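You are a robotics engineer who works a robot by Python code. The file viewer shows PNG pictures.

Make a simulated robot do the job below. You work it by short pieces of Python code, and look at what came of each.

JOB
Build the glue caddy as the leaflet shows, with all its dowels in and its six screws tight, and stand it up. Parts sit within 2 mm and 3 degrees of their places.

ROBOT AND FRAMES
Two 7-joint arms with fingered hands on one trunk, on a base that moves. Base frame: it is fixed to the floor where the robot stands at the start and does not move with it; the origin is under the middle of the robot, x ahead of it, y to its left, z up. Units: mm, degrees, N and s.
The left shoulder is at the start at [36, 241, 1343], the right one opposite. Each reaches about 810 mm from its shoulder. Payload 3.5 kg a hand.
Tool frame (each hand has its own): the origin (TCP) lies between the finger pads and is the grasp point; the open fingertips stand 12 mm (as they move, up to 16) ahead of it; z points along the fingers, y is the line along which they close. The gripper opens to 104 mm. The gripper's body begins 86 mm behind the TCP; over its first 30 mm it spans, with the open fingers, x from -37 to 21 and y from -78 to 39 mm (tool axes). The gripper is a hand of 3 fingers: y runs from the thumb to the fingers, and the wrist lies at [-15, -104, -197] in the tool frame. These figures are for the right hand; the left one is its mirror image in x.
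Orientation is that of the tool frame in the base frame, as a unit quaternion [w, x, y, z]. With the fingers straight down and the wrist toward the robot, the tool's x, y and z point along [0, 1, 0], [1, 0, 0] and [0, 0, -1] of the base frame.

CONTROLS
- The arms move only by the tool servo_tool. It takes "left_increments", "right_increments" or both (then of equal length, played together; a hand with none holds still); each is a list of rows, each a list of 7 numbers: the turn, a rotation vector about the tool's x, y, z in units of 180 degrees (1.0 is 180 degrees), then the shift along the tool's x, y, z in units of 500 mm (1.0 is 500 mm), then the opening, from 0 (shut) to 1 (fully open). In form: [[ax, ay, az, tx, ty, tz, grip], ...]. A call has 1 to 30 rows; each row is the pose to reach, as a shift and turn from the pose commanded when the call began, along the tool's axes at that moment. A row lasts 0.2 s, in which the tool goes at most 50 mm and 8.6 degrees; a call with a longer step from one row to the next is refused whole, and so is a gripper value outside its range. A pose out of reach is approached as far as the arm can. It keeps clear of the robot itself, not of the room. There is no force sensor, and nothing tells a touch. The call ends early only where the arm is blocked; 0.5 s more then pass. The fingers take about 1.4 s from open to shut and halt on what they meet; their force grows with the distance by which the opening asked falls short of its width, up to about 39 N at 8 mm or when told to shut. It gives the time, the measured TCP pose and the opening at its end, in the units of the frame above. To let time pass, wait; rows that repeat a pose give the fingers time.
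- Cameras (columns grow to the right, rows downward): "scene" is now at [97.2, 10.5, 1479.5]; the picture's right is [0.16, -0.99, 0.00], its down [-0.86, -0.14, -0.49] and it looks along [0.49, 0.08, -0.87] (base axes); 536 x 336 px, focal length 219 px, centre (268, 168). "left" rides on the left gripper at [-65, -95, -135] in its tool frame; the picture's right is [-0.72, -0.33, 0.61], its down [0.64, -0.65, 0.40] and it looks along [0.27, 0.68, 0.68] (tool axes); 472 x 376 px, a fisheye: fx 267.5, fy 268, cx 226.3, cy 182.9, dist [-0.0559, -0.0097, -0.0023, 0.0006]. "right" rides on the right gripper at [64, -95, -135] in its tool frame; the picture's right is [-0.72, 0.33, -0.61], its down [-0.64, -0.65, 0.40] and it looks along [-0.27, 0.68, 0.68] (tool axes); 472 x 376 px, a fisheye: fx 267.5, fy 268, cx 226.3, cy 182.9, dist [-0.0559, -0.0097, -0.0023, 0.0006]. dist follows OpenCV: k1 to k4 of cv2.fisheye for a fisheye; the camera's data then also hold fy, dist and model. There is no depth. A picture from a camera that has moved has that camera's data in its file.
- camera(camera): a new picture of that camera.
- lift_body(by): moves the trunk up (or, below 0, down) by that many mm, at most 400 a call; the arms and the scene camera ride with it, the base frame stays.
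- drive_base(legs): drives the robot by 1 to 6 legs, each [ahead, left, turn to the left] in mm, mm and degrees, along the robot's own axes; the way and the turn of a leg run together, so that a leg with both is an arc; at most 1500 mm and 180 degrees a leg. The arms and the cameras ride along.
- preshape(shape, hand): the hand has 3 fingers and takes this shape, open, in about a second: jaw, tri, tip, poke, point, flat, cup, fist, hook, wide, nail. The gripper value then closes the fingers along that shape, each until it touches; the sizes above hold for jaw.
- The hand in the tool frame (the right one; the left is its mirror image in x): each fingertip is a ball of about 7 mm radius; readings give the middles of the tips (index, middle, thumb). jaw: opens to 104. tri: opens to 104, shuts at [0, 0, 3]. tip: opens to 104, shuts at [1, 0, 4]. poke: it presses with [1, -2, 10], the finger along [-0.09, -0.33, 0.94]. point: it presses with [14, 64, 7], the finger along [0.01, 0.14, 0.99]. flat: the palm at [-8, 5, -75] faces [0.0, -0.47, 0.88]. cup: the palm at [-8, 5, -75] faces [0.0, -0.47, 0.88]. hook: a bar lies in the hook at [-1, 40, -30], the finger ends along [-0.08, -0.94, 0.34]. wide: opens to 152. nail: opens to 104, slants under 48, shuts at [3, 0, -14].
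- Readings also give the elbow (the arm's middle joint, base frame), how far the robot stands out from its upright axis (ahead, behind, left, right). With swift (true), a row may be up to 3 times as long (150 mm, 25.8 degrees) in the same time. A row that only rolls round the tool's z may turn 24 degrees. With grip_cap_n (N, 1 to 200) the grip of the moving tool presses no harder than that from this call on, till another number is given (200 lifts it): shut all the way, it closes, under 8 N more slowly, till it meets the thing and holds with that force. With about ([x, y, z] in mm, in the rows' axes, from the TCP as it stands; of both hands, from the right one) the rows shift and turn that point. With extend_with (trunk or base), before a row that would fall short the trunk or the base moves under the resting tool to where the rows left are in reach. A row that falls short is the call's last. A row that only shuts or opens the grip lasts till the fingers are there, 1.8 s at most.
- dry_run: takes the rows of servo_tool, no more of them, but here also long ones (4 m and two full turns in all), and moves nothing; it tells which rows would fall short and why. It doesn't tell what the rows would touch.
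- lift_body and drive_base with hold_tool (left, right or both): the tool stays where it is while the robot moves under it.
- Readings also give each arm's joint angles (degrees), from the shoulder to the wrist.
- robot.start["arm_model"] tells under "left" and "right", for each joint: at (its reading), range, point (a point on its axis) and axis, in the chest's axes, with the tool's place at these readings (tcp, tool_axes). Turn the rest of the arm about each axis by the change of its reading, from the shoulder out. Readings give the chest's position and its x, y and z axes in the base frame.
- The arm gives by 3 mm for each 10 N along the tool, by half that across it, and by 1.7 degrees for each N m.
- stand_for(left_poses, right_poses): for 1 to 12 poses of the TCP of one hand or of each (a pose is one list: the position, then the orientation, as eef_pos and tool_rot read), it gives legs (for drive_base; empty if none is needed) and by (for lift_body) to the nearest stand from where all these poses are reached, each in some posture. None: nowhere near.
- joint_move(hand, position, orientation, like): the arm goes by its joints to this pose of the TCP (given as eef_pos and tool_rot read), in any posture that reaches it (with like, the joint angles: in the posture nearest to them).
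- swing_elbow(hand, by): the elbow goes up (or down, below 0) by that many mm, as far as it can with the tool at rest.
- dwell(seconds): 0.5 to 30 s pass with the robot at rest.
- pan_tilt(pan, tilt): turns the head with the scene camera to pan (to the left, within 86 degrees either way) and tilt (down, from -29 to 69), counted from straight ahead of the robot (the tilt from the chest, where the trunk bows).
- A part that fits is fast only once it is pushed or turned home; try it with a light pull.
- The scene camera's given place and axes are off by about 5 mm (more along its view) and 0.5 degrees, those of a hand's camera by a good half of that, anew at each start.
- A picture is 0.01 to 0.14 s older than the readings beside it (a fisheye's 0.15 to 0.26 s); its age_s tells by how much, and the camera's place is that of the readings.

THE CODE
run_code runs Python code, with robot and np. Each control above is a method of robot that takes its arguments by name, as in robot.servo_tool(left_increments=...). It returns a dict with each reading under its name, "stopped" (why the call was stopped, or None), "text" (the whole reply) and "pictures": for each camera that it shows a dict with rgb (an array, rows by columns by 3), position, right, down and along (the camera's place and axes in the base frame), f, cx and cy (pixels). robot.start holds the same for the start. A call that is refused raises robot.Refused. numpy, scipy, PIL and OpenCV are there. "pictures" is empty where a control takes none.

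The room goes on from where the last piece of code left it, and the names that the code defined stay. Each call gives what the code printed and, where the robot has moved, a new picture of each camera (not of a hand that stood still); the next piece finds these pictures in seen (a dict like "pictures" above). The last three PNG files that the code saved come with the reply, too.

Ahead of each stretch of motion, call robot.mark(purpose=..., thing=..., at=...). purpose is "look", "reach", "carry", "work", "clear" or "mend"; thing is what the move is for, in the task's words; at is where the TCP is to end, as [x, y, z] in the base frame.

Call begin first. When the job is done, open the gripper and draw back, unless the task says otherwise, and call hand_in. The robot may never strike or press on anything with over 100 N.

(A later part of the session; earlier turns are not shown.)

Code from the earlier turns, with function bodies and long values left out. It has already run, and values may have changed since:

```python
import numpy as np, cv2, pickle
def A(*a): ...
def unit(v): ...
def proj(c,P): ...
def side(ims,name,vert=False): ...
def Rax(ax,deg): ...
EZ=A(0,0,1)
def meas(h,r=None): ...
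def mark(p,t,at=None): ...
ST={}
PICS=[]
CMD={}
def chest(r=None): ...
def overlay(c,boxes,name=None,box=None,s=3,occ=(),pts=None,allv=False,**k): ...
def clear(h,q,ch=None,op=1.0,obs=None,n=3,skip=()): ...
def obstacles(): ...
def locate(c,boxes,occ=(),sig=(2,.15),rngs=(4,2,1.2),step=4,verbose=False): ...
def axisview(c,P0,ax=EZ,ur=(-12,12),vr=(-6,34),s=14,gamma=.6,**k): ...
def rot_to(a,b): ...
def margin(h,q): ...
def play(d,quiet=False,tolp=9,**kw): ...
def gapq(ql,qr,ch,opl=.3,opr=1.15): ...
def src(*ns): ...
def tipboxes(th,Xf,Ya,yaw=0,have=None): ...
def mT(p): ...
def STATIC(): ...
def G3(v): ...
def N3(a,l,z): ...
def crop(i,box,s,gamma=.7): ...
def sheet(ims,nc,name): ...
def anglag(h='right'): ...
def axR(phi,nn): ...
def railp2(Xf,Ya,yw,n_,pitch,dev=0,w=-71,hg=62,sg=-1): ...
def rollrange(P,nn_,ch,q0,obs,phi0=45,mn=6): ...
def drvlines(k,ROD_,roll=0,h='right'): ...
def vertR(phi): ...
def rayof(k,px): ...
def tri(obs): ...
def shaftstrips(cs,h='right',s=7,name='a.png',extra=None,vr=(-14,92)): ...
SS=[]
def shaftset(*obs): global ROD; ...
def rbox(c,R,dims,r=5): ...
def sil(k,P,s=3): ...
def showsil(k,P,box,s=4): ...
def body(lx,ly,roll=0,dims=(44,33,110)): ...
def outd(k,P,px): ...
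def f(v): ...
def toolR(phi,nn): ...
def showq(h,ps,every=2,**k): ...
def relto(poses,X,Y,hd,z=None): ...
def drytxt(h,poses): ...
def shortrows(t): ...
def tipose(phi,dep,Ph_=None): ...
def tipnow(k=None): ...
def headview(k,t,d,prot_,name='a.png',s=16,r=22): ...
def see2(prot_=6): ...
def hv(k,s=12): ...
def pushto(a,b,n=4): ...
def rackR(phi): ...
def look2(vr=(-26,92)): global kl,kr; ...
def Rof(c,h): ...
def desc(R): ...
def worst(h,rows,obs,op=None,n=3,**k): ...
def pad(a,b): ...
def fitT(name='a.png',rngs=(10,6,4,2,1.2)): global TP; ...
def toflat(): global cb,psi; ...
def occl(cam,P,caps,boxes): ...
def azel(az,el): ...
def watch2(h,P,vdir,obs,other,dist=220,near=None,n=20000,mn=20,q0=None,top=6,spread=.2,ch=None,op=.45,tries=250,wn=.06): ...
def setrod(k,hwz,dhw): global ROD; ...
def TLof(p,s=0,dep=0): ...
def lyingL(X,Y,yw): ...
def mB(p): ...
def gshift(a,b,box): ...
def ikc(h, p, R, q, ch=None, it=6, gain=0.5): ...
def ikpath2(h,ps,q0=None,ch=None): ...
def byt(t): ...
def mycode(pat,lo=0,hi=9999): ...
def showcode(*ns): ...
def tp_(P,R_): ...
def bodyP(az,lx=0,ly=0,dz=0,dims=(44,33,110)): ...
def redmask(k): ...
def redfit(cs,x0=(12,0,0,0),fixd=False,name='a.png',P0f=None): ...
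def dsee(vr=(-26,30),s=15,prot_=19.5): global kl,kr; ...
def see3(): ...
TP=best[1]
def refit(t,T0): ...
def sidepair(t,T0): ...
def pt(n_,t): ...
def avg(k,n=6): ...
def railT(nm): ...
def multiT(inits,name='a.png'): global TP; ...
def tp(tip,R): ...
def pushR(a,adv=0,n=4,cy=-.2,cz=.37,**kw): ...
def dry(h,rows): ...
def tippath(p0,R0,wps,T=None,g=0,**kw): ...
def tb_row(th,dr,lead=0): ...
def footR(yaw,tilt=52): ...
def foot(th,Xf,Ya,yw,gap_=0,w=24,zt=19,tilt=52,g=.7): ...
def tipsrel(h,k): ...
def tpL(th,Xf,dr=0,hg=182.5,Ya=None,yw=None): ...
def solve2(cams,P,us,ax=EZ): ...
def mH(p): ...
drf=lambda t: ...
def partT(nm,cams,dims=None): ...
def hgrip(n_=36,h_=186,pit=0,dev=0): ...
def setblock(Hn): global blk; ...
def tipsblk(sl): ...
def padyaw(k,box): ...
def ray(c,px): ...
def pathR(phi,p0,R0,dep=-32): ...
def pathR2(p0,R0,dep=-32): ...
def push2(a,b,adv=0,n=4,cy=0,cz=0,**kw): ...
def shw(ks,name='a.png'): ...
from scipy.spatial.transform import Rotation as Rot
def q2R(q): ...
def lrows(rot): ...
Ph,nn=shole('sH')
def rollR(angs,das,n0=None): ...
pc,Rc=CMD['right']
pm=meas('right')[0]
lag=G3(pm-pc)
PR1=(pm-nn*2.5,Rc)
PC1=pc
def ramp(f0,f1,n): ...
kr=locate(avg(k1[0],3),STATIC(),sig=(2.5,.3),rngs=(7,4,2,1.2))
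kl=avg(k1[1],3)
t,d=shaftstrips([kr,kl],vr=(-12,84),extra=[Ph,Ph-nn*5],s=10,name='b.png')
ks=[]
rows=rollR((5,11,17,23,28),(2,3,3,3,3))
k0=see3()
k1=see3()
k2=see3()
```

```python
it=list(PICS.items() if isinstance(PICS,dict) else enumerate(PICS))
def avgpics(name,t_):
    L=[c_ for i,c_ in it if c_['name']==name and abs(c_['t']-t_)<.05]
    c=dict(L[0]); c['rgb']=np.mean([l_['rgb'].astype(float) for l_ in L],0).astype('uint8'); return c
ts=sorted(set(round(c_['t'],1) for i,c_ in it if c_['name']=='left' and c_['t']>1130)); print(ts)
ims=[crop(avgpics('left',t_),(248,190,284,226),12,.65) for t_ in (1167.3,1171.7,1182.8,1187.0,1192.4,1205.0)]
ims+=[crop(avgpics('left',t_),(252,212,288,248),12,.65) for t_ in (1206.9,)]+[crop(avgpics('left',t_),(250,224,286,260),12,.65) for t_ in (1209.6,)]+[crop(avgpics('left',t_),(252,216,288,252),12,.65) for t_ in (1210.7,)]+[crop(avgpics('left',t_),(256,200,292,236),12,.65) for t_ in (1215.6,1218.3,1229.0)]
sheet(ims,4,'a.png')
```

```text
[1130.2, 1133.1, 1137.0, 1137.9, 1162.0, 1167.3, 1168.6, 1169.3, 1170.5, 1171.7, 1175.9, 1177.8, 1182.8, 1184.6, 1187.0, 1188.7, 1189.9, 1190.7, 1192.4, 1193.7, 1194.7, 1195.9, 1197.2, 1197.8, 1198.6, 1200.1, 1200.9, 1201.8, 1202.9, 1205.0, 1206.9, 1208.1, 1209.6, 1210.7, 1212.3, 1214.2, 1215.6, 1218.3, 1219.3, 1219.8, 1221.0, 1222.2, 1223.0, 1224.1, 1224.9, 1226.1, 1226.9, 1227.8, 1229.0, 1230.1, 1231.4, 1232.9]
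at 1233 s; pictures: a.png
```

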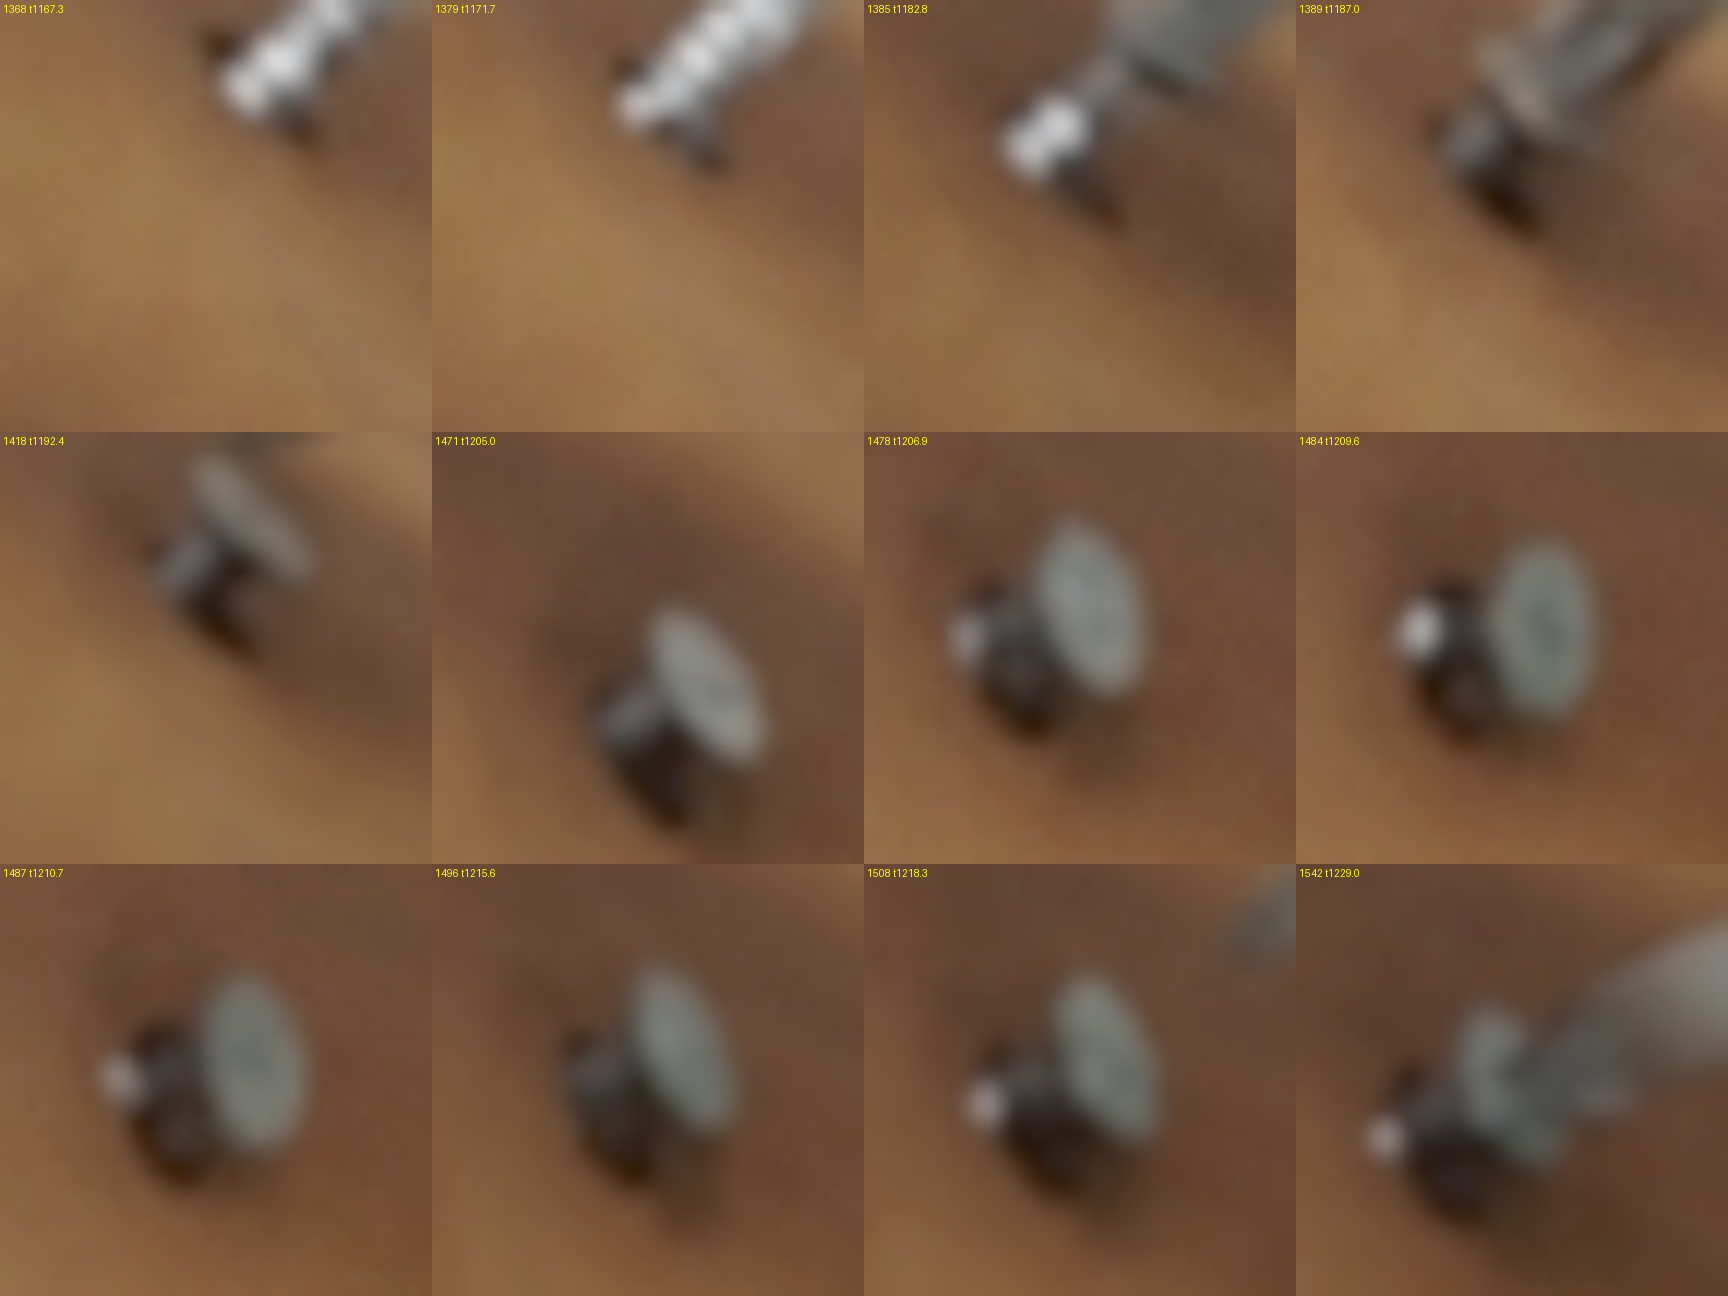

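```python
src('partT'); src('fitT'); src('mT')
cams=fitT(name=None,rngs=(4,2,1.2)); kr,kl,ks_=cams
cams=[avg(c_,3) for c_ in cams]
_=partT('handle',cams)
side([overlay(cams[1],mT(TP),None,s=2,gamma=.7),overlay(cams[0],mT(TP),None,s=2,gamma=.7)],'a.png')
```

```text
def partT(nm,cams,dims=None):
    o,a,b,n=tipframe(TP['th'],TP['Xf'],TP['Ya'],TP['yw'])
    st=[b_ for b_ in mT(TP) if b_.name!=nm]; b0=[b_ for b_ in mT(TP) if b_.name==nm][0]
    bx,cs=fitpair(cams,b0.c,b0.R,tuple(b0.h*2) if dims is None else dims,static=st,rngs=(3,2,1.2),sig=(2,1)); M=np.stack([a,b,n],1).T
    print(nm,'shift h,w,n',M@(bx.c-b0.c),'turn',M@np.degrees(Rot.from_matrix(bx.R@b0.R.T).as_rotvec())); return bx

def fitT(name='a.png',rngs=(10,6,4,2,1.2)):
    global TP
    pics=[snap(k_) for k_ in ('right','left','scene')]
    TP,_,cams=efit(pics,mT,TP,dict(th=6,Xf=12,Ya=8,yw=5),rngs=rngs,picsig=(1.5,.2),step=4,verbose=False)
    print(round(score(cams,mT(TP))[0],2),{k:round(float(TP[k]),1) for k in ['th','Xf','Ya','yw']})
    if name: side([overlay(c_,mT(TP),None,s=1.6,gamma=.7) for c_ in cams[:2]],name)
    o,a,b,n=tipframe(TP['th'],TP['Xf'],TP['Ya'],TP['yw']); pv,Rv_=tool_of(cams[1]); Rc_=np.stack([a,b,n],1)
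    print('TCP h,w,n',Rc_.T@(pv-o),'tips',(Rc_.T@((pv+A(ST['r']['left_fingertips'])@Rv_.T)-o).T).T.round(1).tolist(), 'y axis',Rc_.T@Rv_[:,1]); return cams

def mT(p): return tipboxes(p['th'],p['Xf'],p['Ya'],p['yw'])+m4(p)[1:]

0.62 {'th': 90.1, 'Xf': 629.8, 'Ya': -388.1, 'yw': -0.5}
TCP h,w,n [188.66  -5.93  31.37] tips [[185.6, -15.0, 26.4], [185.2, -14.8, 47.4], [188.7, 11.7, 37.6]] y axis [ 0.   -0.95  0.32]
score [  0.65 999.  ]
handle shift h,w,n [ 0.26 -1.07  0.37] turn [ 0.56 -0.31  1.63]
at 1233 s; pictures: a.png
```

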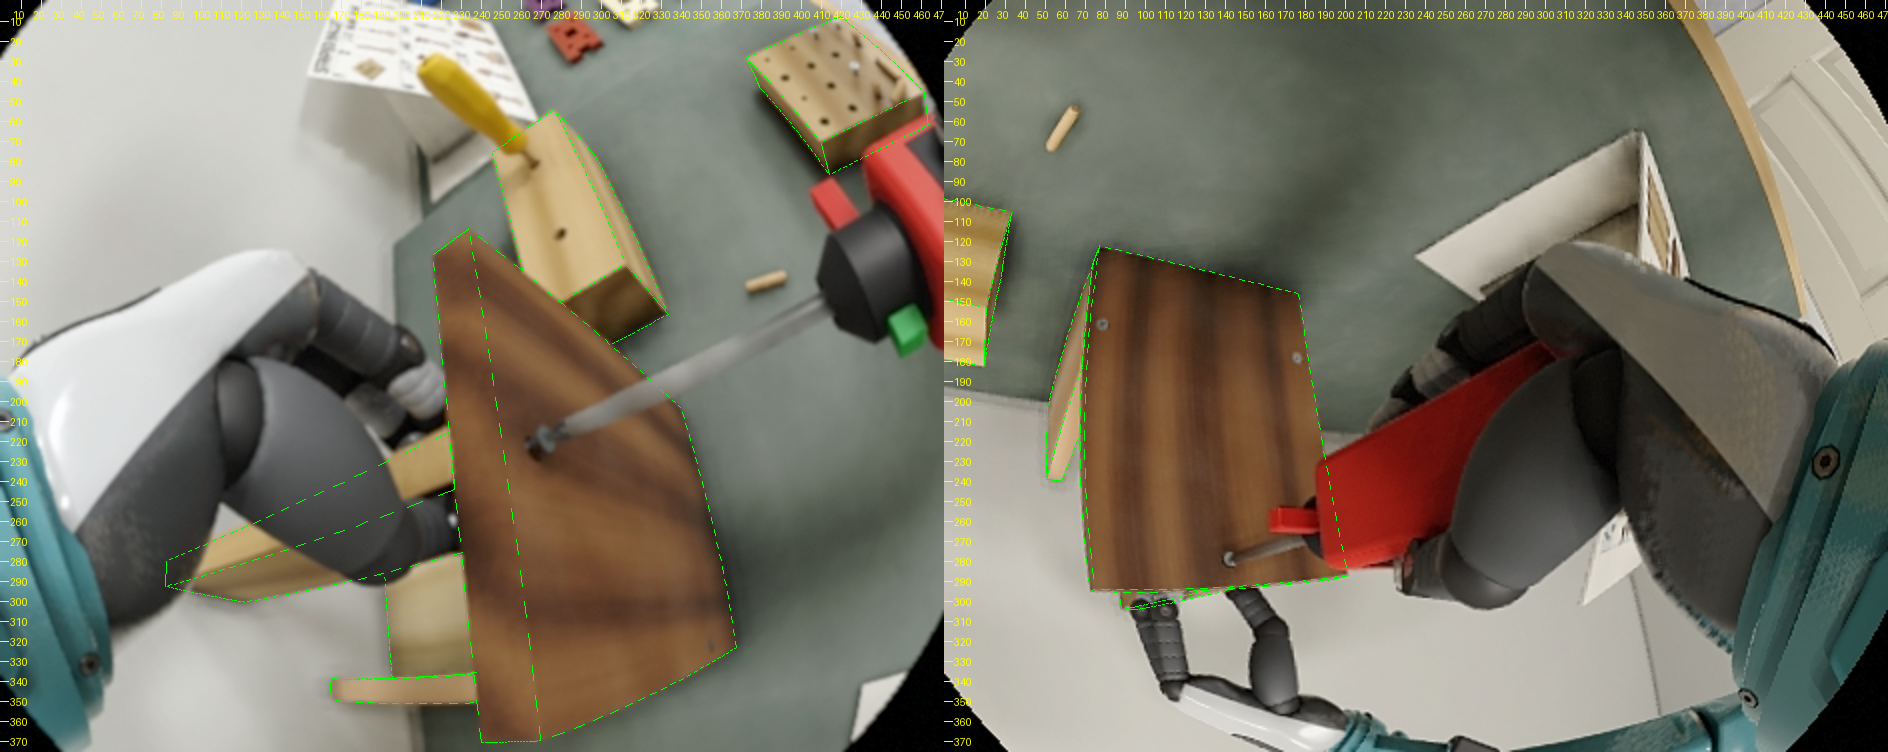

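```python
pc,Rc=CMD['right']; pm=meas('right')[0]; print(G3(pm-pc))
PR1=(pm-nn*1.0+np.cross(EZ,nn)*.5,Rc); PC1=pc
pl,Rl=CMD['left']; pml=meas('left')[0]; PLs=(pl,Rl); print(G3(pml-pl))
tl=pml+N3(1.5,3.5,-10)
rowsL=[(pl+(tl-pl)*np.array([1,1,0])*f1+EZ*(tl-pl)[2]*f2,Rl,0) for f1,f2 in ((0,.3),(.1,.6),(.4,.9),(.7,1),(1,1),(1,1))]
mark('mend','handle',tl)
rr=ramp(1,0,5); play({'right':rr+rr[-1:],'left':rowsL},quiet=True,tolp=40); k1=see3(); print(ST['r']['right_fingertips'],ST['r']['left_fingertips'])
def ecc(ks,name='a.png'):
    ims=[]
    for k_,kl_ in ks:
        uv=proj(kl_,Ph); ims.append(crop(kl_,(int(uv[0]-14),int(uv[1]-20),int(uv[0]+22),int(uv[1]+14)),12,.65))
    sheet(ims,4,name)
k1=(k1[0],avg(k1[1],3))
ecc([k2,k1])
cams=fitT(name=None,rngs=(4,2,1.2)); _=partT('handle',[avg(c_,3) for c_ in cams])
```

```text
[-17.08   4.61  -2.43]
[-3.69 -2.14  2.1 ]
1234.4 left moved 0.3 R adv 3.5 lag [-1.47 -0.37 -0.5 ] ang [-0.33  0.03 -0.11] Llag [-1.17 -2.76  7.2 ] 26.6 Ltips y [6.3, 13.5, -14.7]
[[2.5, 17.0, 3.8], [-10.0, 25.6, 4.5], [-22.8, -25.3, -1.2]] [[-6.5, 6.3, 1.7], [12.1, 13.5, 4.5], [11.5, -14.7, 0.8]]
0.64 {'th': 89.9, 'Xf': 629.9, 'Ya': -388.6, 'yw': -0.4}
TCP h,w,n [187.7   -6.45  31.77] tips [[185.6, -14.4, 27.7], [184.2, -15.4, 47.8], [187.7, 11.1, 38.1]] y axis [ 0.01 -0.95  0.32]
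score [  0.66 999.  ]
handle shift h,w,n [ 0.64 -0.93  0.56] turn [ 0.48 -0.45  1.77]
at 1234 s; pictures: scene, right, a.png
```

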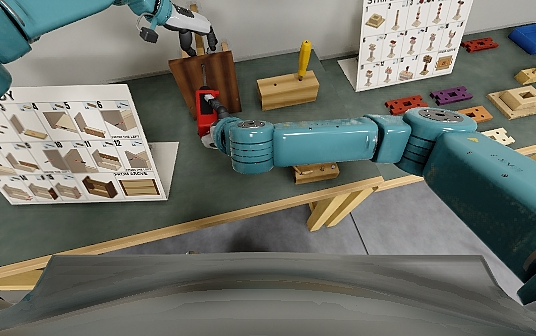

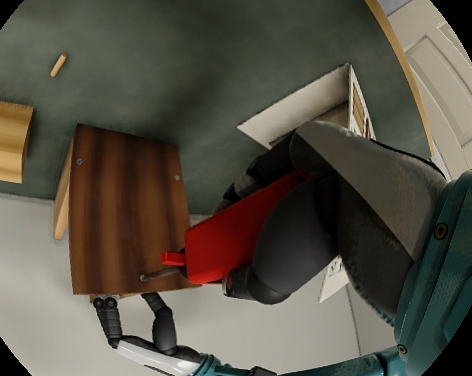

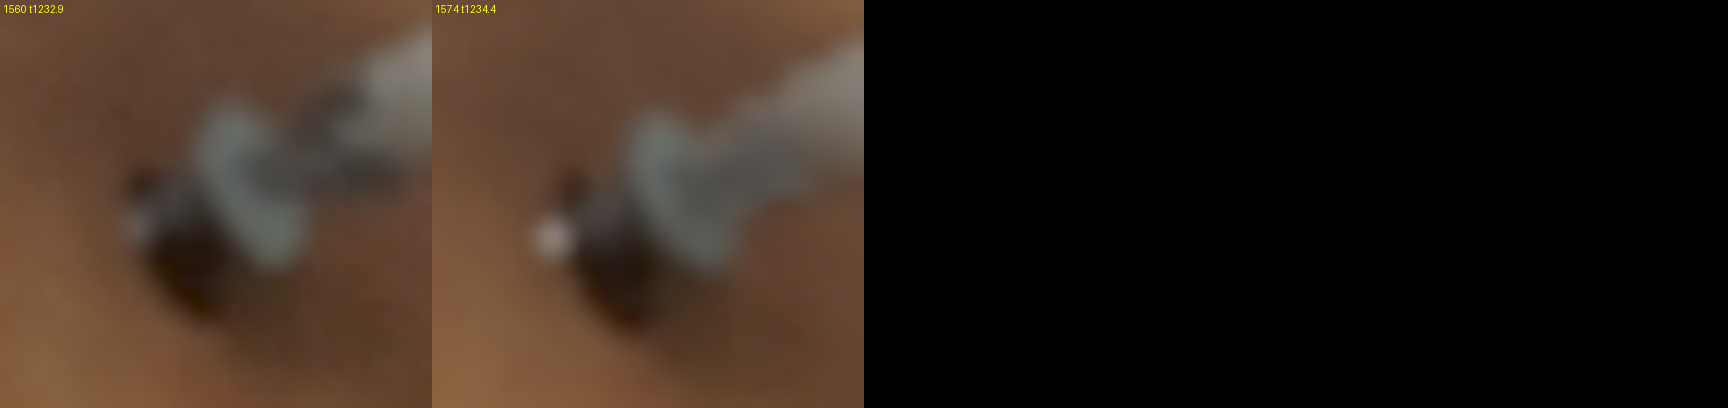

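```python
pl,Rl=CMD['left']
play({'left':[(pl+N3(0,1.5,-2),Rl,0),(pl+N3(0,3.2,-3),Rl,0),(pl+N3(0,3.5,-3),Rl,0)]},quiet=True,tolp=40); ka=see3()
play({'right':ramp(0,.85,5)},quiet=True,tolp=40); kb=see3(); print(ST['r']['right_fingertips'],ST['r']['left_fingertips'])
kc=see3()
ecc([k1,ka,kb,kc])
```

```text
1235.1 left moved 0.3 R adv 3.4 lag [-1.52 -0.88 -1.  ] ang [0.02 0.14 0.  ] Llag [-1.15 -5.85 10.  ] 26.6 Ltips y [6.3, 13.5, -14.7]
1236.5 left moved -1.3 R adv 6.2 lag [-14.1    4.39  -1.76] ang [-0.85  0.9   0.81] Llag [-2.82 -6.18 12.3 ] 26.3 Ltips y [6.3, 13.5, -14.0]
[[2.1, 16.8, 2.8], [-8.4, 25.4, 4.2], [-25.4, -24.4, -1.3]] [[-6.5, 6.3, 1.7], [12.1, 13.5, 4.5], [10.9, -14.0, 1.3]]
1236.5 left moved -1.3 R adv 6.2 lag [-14.1    4.39  -1.76] ang [-0.85  0.9   0.81] Llag [-2.82 -6.18 12.3 ] 26.3 Ltips y [6.3, 13.5, -14.0]
at 1237 s; pictures: scene, right, a.png
```

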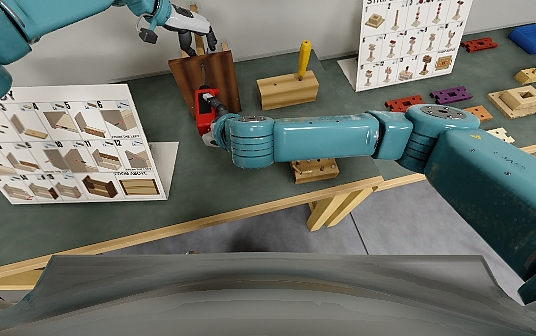

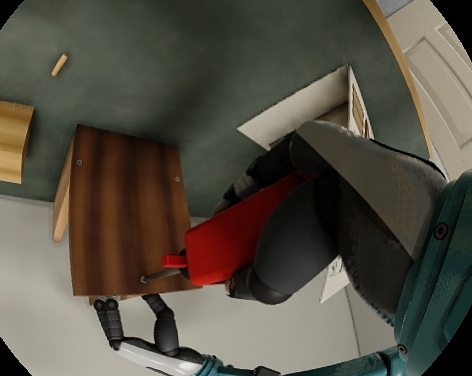

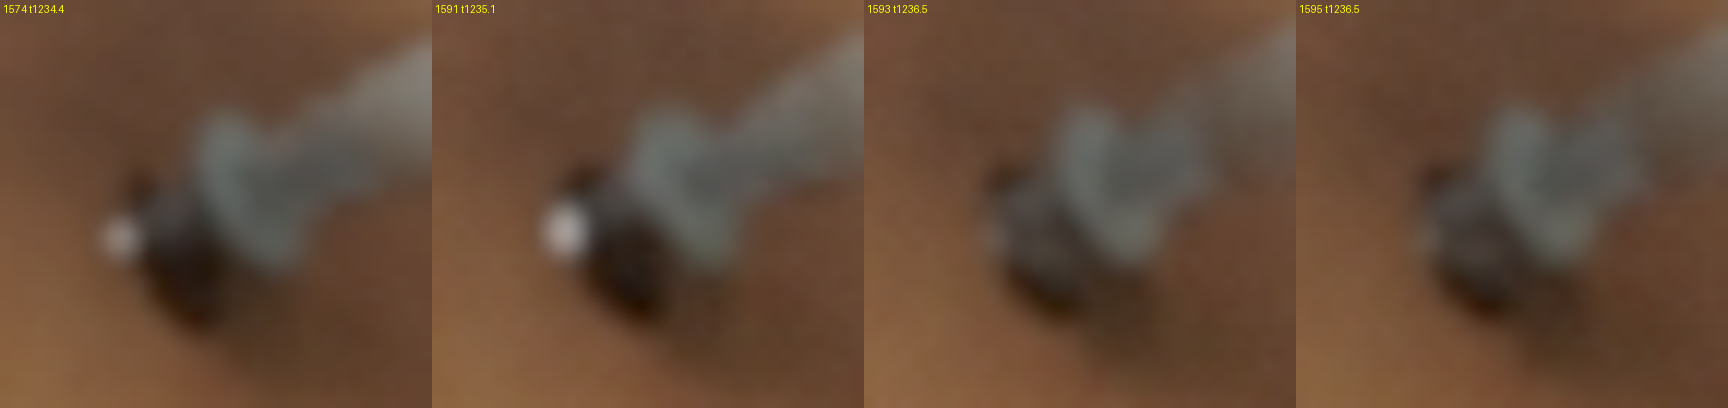

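```python
it=list(PICS.items() if isinstance(PICS,dict) else enumerate(PICS))
ims=[]
for t_ in (1219.3,1221.0,1224.9,1226.9,1229.0,1231.4,1232.9,1234.4,1236.5):
    c_=avgpics('left',t_); c_=locate(c_,STATIC(),sig=(2.5,.3),rngs=(4,2,1.2))
    im=axisview(c_,Ph,-nn,ur=(-8,6),vr=(-3,92),s=11)[0]; ims.append(im)
side(ims,'a.png')
```

```text
at 1237 s; pictures: a.png
```

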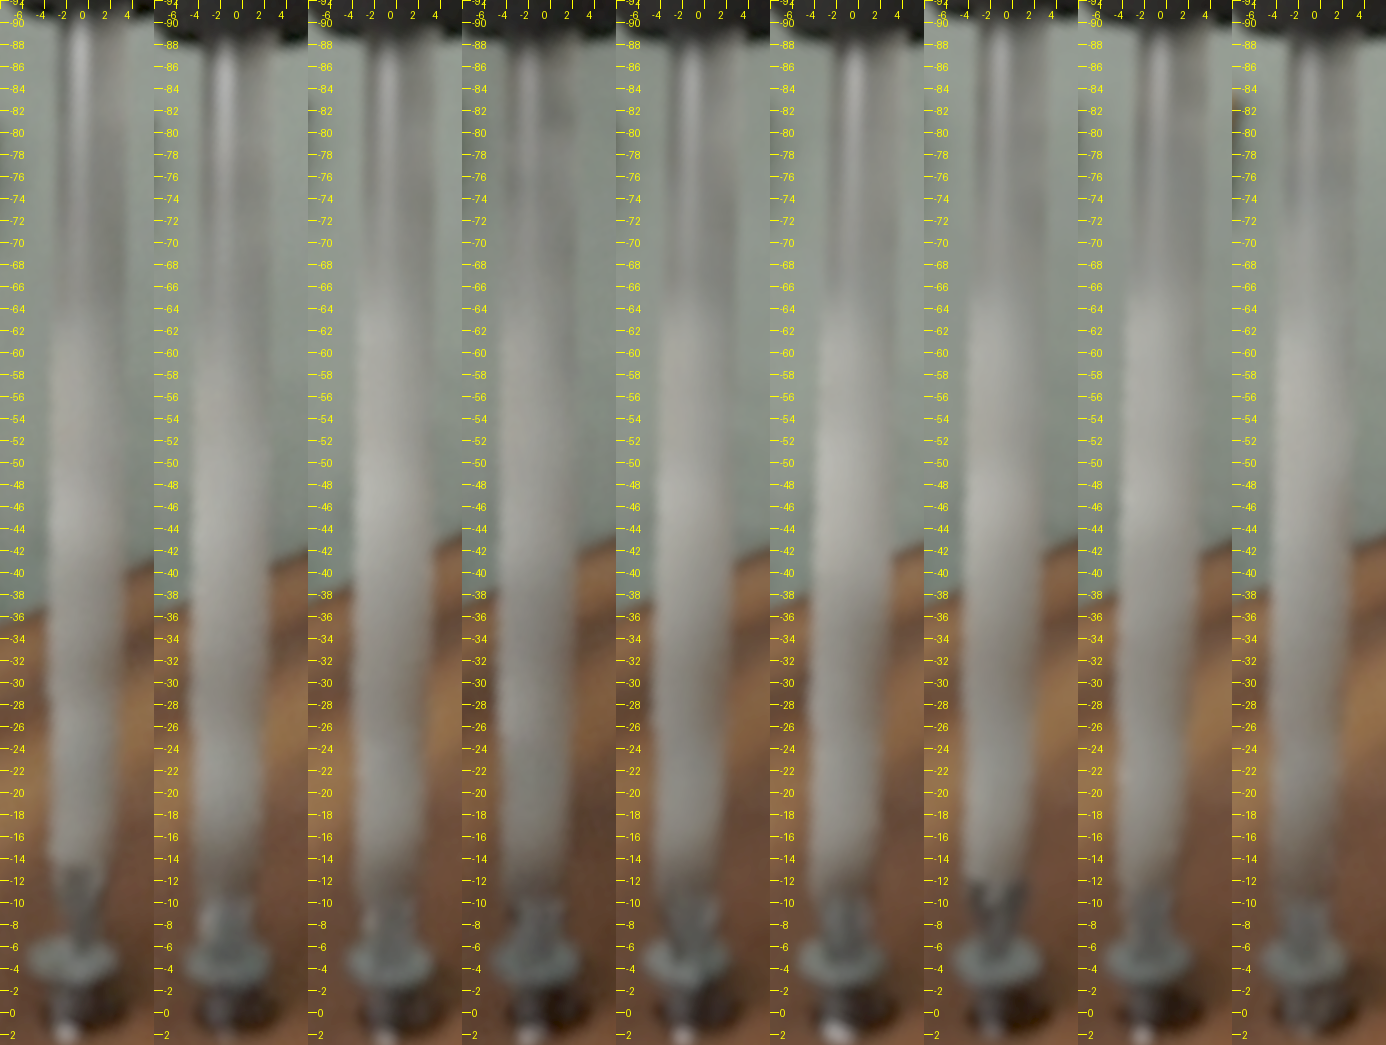

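```python
ts=sorted(set(round(c_['t'],1) for i,c_ in it if c_['name']=='left' and 880<c_['t']<960)); print(ts)
ims=[crop(avgpics('left',t_),(0,0,472,376),1,.7) for t_ in (897.4,903.5,915.0,926.4,933.5,944.6,947.1,951.4) if t_ in ts]
sheet(ims,4,'a.png')
```

```text
[880.1, 883.4, 886.2, 891.3, 893.7, 895.3, 897.4, 899.8, 901.9, 903.5, 904.7, 908.3, 910.3, 911.7, 912.8, 913.8, 914.4, 915.0, 915.6, 916.7, 917.4, 918.0, 918.6, 921.0, 922.8, 926.4, 929.9, 933.5, 935.1, 936.6, 938.2, 939.4, 941.7, 943.2, 944.6, 945.9, 947.1, 949.1, 951.4, 954.9, 955.8, 956.5, 957.8, 958.9, 959.5]
at 1237 s; pictures: a.png
```

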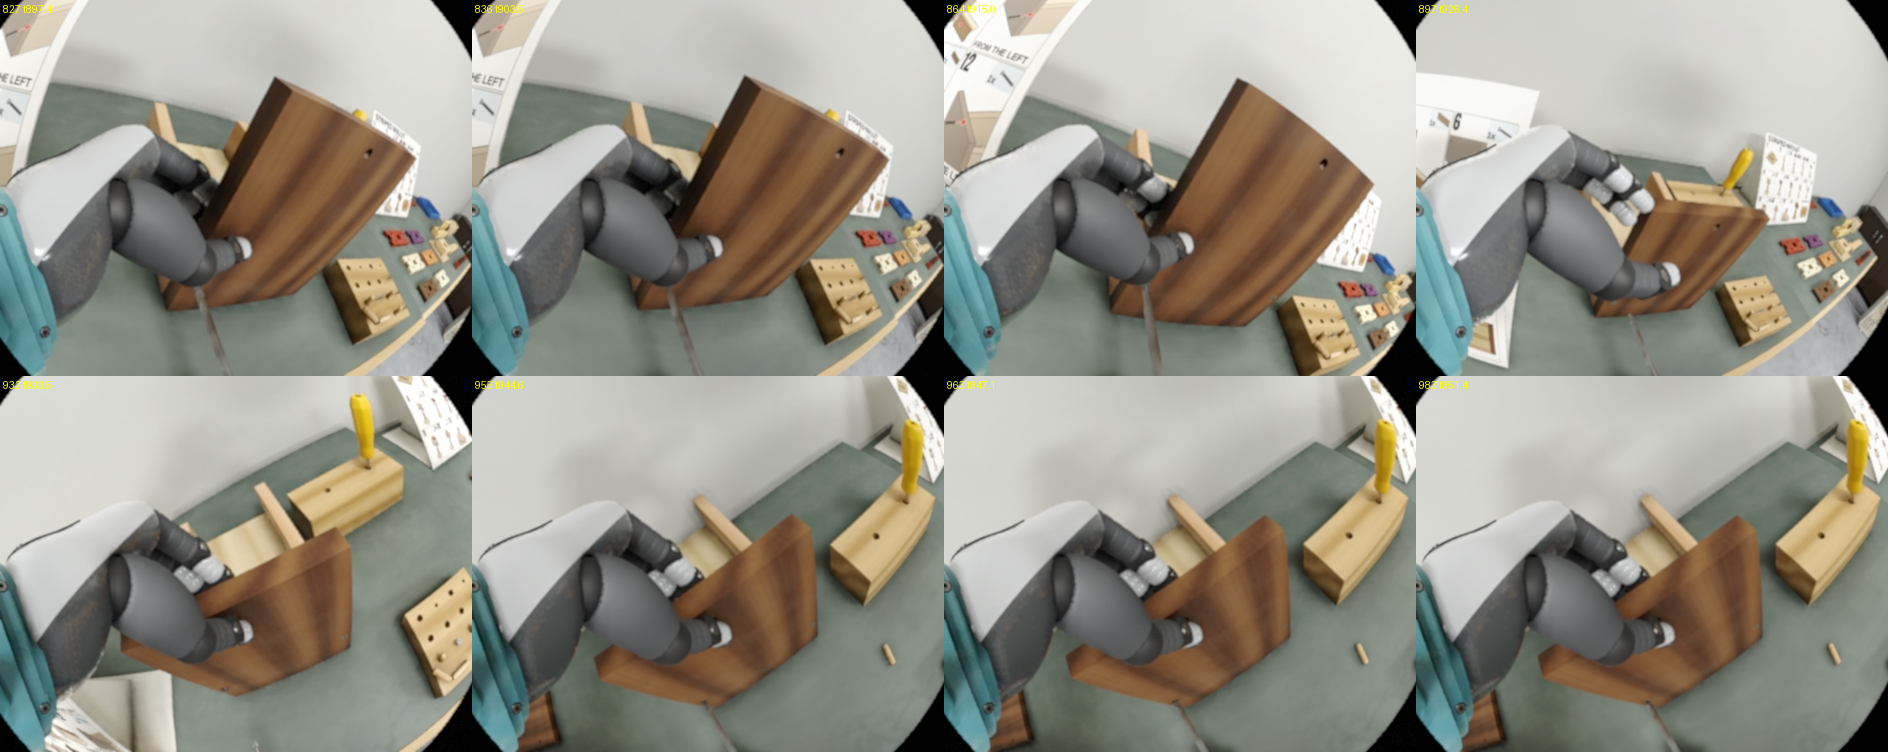

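```python
for sgn,mx in ((-1,150),(1,90)):
    an=list(range(10,mx+1,10)); rows=rollR([sgn*a_ for a_ in an],[0]*len(an)); print(sgn,dry('right',rows))
    rr=ikpath2('right',rows); ql=A(ST['r']['left_joint angles'])
    tb=tipboxes(90,TP['Xf'],TP['Ya'],TP['yw']); obsA=[o_ for o_ in obstacles() if o_.name!='red']+tb
    for a_,r_ in zip(an,rr):
        if a_%20==0: print(sgn*a_,r_[0].round().tolist(),round(r_[1],1),round(margin('right',r_[0])),clear('right',r_[0],None,.3,obsA,n=1),gapq(ql,r_[0],chest(),.1,.3)[:1])
print(ST['r']['right_joint angles'])
```

```text
-1 ('10, 11, 12, 13, 14, 15 ', 'joint 2, 6 at its end (1 is at the shoulder)')
-20 [71.0, 1.0, -89.0, 101.0, 16.0, -78.0, -83.0] 0.0 24 [(133, 'fing', 'leaf')] [(116, 'cam', 'thumb')]
-40 [79.0, -7.0, -96.0, 95.0, 23.0, -89.0, -90.0] 0.0 16 [(135, 'palm', 'leaf')] [(109, 'cam', 'thumb')]
-60 [81.0, -15.0, -101.0, 86.0, 26.0, -99.0, -101.0] 0.0 8 [(126, 'palm', 'leaf')] [(103, 'cam', 'thumb')]
-80 [75.0, -22.0, -101.0, 76.0, 16.0, -109.0, -120.0] 0.0 1 [(117, 'palm', 'leaf')] [(100, 'cam', 'thumb')]
-100 [54.0, -22.0, -86.0, 70.0, -26.0, -112.0, -156.0] 16.9 1 [(121, 'palm', 'leaf')] [(108, 'cam', 'thumb')]
-120 [48.0, -22.0, -86.0, 65.0, -45.0, -110.0, -171.0] 25.5 1 [(117, 'wrist', 'leaf')] [(114, 'cam', 'thumb')]
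-140 [60.0, -22.0, -108.0, 62.0, -29.0, -114.0, -171.0] 19.0 1 [(99, 'wrist', 'table')] [(118, 'cam', 'thumb')]
1 ok
20 [52.0, 12.0, -76.0, 106.0, 2.0, -46.0, -66.0] 0.2 35 [(110, 'fing', 'leaf')] [(131, 'cam', 'thumb')]
40 [44.0, 14.0, -72.0, 103.0, -12.0, -28.0, -47.0] 0.2 37 [(84, 'cam', 'block')] [(126, 'cam', 'fing')]
60 [32.0, 10.0, -63.0, 97.0, -43.0, -11.0, -14.0] 0.1 33 [(75, 'cam', 'block')] [(116, 'cam', 'fing')]
80 [16.0, -3.0, -44.0, 88.0, -26.0, 12.0, -36.0] 0.1 20 [(57, 'cam', 'table')] [(107, 'cam', 'fing')]
[67.3, 8.4, -89.0, 107.6, 11.1, -64.3, -69.1]
at 1237 s; pictures: scene
```

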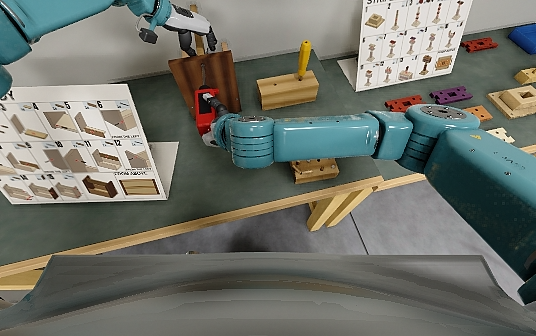

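```python
def rollS(angs,dxy,das=None):
    """roll about the screw axis while the shaft shifts by dxy (tool x,y) in the hand"""
    pc,Rc=CMD['right']; pm=meas('right')[0]; lag=pc-pm; rows=[]
    for i,an_ in enumerate(angs):
        f_=an_/angs[-1]; Q=Rax(nn,an_); R_=Q@Rc; da=0 if das is None else das[i]
        rows.append((Ph+Q@(pm-Ph)+lag-R_@A([dxy[0],dxy[1],0])*f_+nn*da+(EZ*.27-np.cross(EZ,nn)*.22)*da,R_,0))
    return rows
def body(ks,name='b.png'): sheet([crop(k_[1],(372,60,472,190),3,.8) for k_ in ks]+[crop(ks[-1][0],(140,130,330,320),2,.7)],5,name)
def nose(ks,name='a.png'): side([axisview(k_[1],Ph,-nn,ur=(-9,7),vr=(-3,93),s=9)[0] for k_ in ks],name)
ks=[see3()]
mark('mend','screw',CMD['right'][0])
rows=rollS((-5,-11,-17,-23,-28),(10,3),(1.5,3,3,3,3))
play({'right':rows},quiet=True,tolp=40); ks.append(see3()); print(ST['r']['right_fingertips'])
nose(ks); body(ks)
```

```text
1236.5 left moved -1.3 R adv 6.2 lag [-14.1    4.39  -1.76] ang [-0.85  0.9   0.81] Llag [-2.82 -6.18 12.3 ] 26.3 Ltips y [6.3, 13.5, -14.0]
1238.2 left moved -1.0 R adv 5.9 lag [-17.63   2.42  -2.7 ] ang [0.11 0.83 0.25] Llag [-2.5  -4.81 11.3 ] 27.1 Ltips y [7.1, 13.5, -13.8]
[[1.7, 18.7, 3.0], [-9.2, 24.6, 4.3], [-18.6, -25.6, -0.1]]
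at 1238 s; pictures: scene, right, a.png, b.png
```

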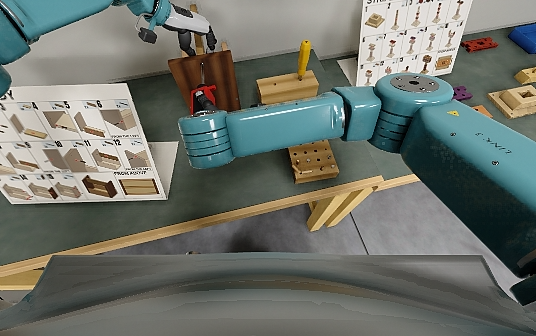

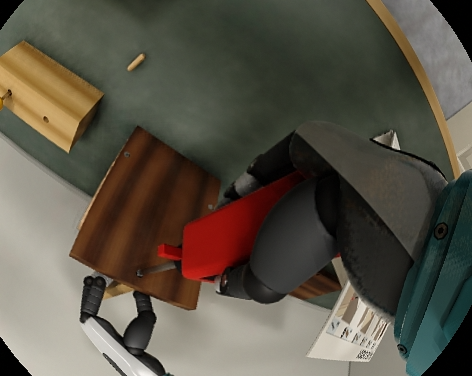

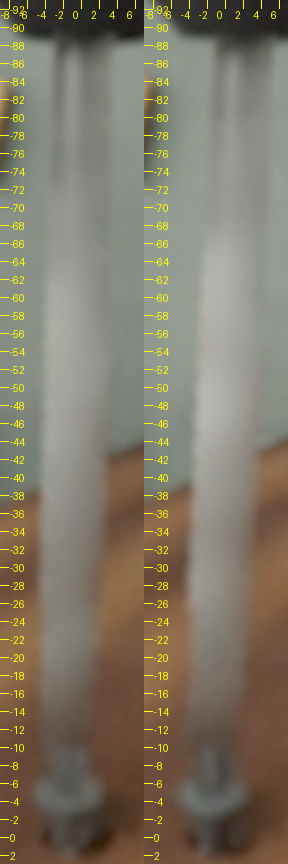

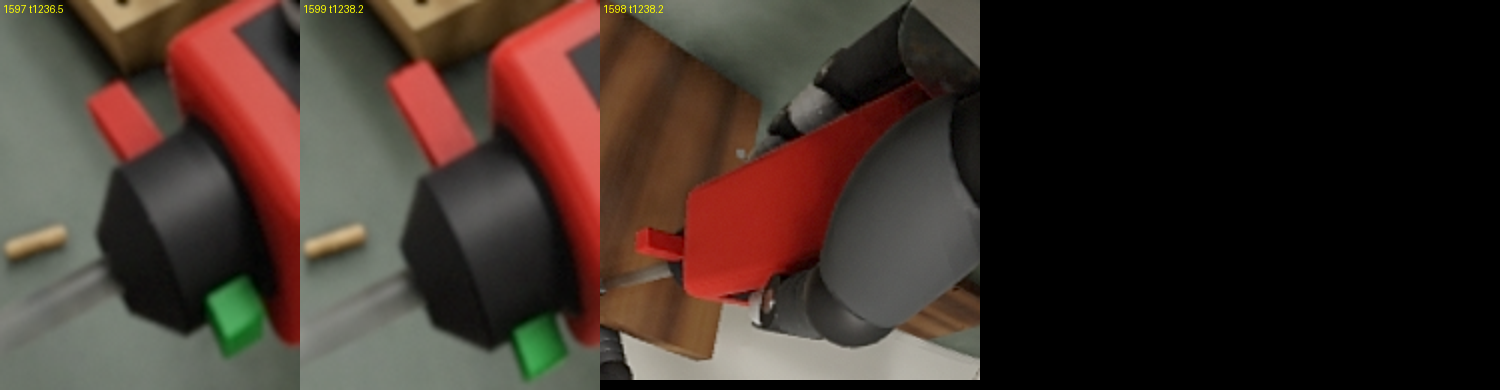

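```python
ks=[ks[-1]]
rows=rollS((-5,-11,-17,-23,-28),(3,1))
play({'right':rows},quiet=True,tolp=40); ks.append(see3()); print(ST['r']['right_fingertips'])
nose(ks); body(ks); ecc(ks,'c.png')
```

```text
1239.6 left moved -0.5 R adv 7.3 lag [-16.26   9.15   1.07] ang [2.5  0.12 1.71] Llag [-2.03 -4.64 11.2 ] 28.4 Ltips y [7.2, 14.5, -14.3]
[[0.8, 21.7, 3.2], [-12.4, 23.0, 3.0], [-5.5, -28.2, 3.7]]
at 1240 s; pictures: scene, right, a.png, b.png, c.png
```

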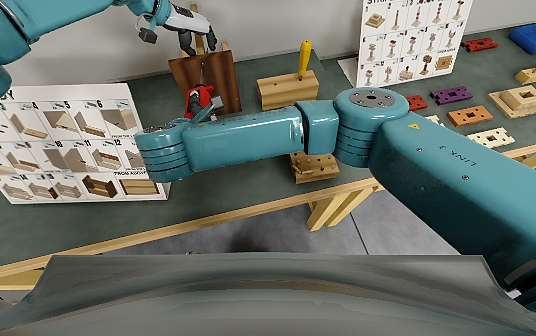

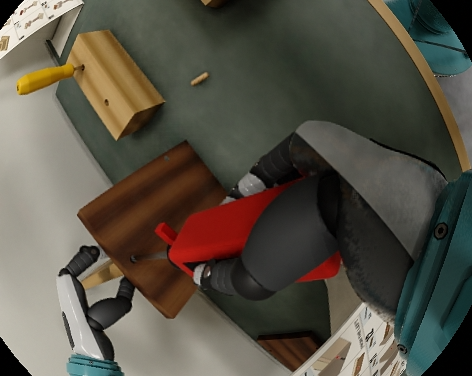

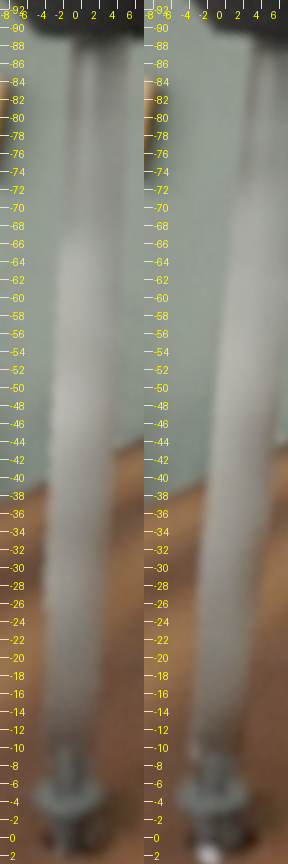

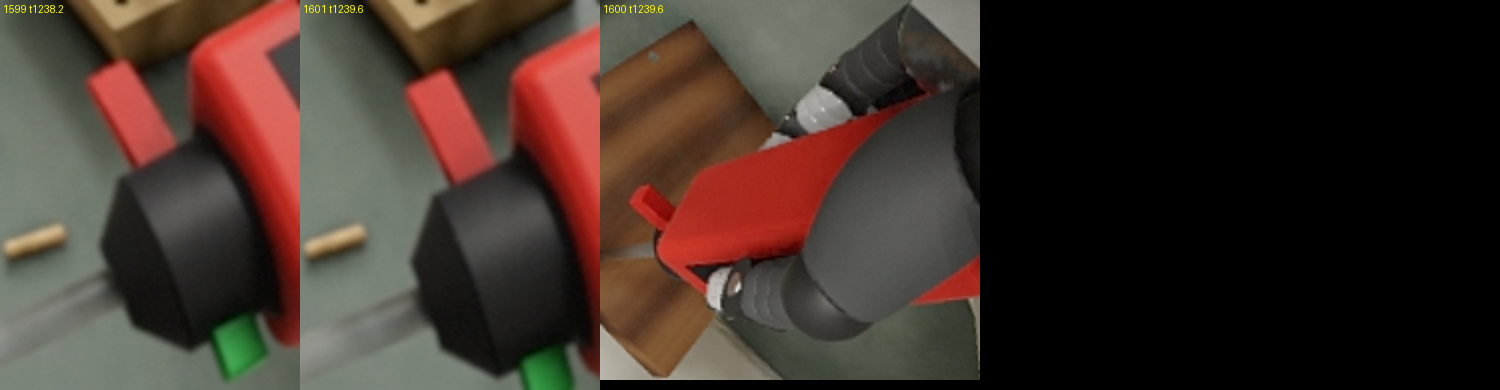

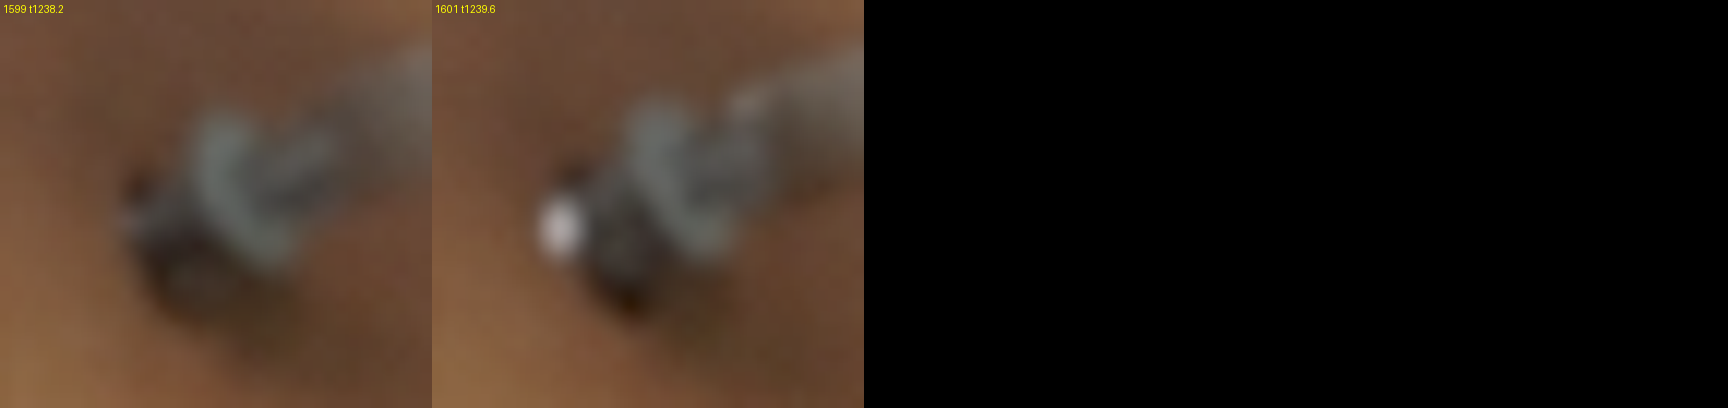

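```python
ks=[ks[-1]]
kr=locate(avg(ks[0][0],2),STATIC(),sig=(2.5,.3),rngs=(7,4,2,1.2)); kl=ks[0][1]
ims=[];
for c_ in (kr,kl):
    im,u=axisview(c_,Ph,-nn,ur=(-14,14),vr=(-3,93),s=9,lines=[A([Ph,Ph-nn*100])]); ims.append(im); print(G3(u))
side(ims,'a.png')
```

```text
[-0.    0.97  0.25]
[ 0.    0.89 -0.46]
at 1240 s; pictures: a.png
```

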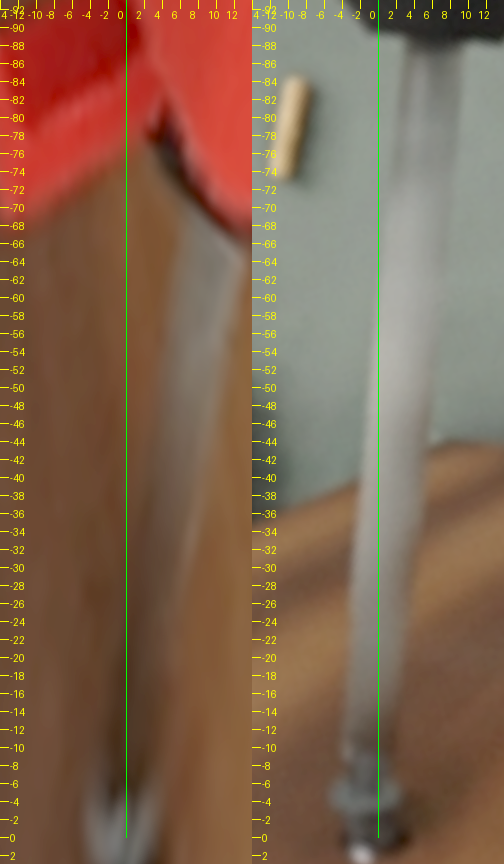

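```python
def realign(sy,sz,roll=0,n=4,dlag=(0,0),fr=.8,da=0):
    pc,Rc=CMD['right']; pm=meas('right')[0]; lag=pc-pm; tip=Ph-nn*2; rows=[]
    d_=unit(-nn+np.cross(EZ,nn)*sy+EZ*sz); rv=Rot.from_matrix(rot_to(d_,-nn)).as_rotvec()
    for f_ in np.linspace(0,1,n+1)[1:]:
        Q=Rot.from_rotvec(rv*f_).as_matrix(); Q2=Rot.from_rotvec(rv*f_*fr).as_matrix(); Qr=Rax(nn,roll*f_)
        rows.append((tip+Qr@Q@(pm-tip)+lag+N3(da,dlag[0],dlag[1])*f_,Qr@Q2@Rc,0))
    return rows
def slopes(ks=None,name='a.png'):
    k_,kl_=see3() if ks is None else ks
    kr_=locate(avg(k_,2),STATIC(),sig=(2.5,.3),rngs=(7,4,2,1.2)); ims=[]
    for c_ in (kr_,kl_):
        im,u=axisview(c_,Ph,-nn,ur=(-14,14),vr=(-3,93),s=9,lines=[A([Ph,Ph-nn*100])]); ims.append(im); print(G3(u),end=' ')
    uv=proj(kl_,Ph); ims.append(crop(kl_,(int(uv[0]-14),int(uv[1]-20),int(uv[0]+22),int(uv[1]+14)),12,.65)); ims.append(crop(kl_,(372,60,472,190),3,.8))
    side(ims,name); print(ST['r']['right_fingertips']); return k_,kl_
rows=realign(.105,.03,roll=-20,n=5,dlag=(2.5,0)); print(dry('right',rows)); assert dry('right',rows)=='ok'
play({'right':rows},quiet=True,tolp=40); k1=slopes()
```

```text
ok
LAG right [-18.36  11.17  -2.82] t: 1241.1
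1241.1 left moved -0.5 R adv 4.8 lag [-18.42  11.07  -2.82] ang [2.9  1.15 3.47] Llag [-1.96 -4.77 11.2 ] 29.6 Ltips y [7.2, 14.5, -14.3]
[0.   1.   0.09] [ 0.    0.89 -0.46] [[-1.3, 23.8, 3.0], [-12.5, 20.7, 2.7], [2.1, -27.7, 3.0]]
at 1241 s; pictures: scene, right, a.png
```

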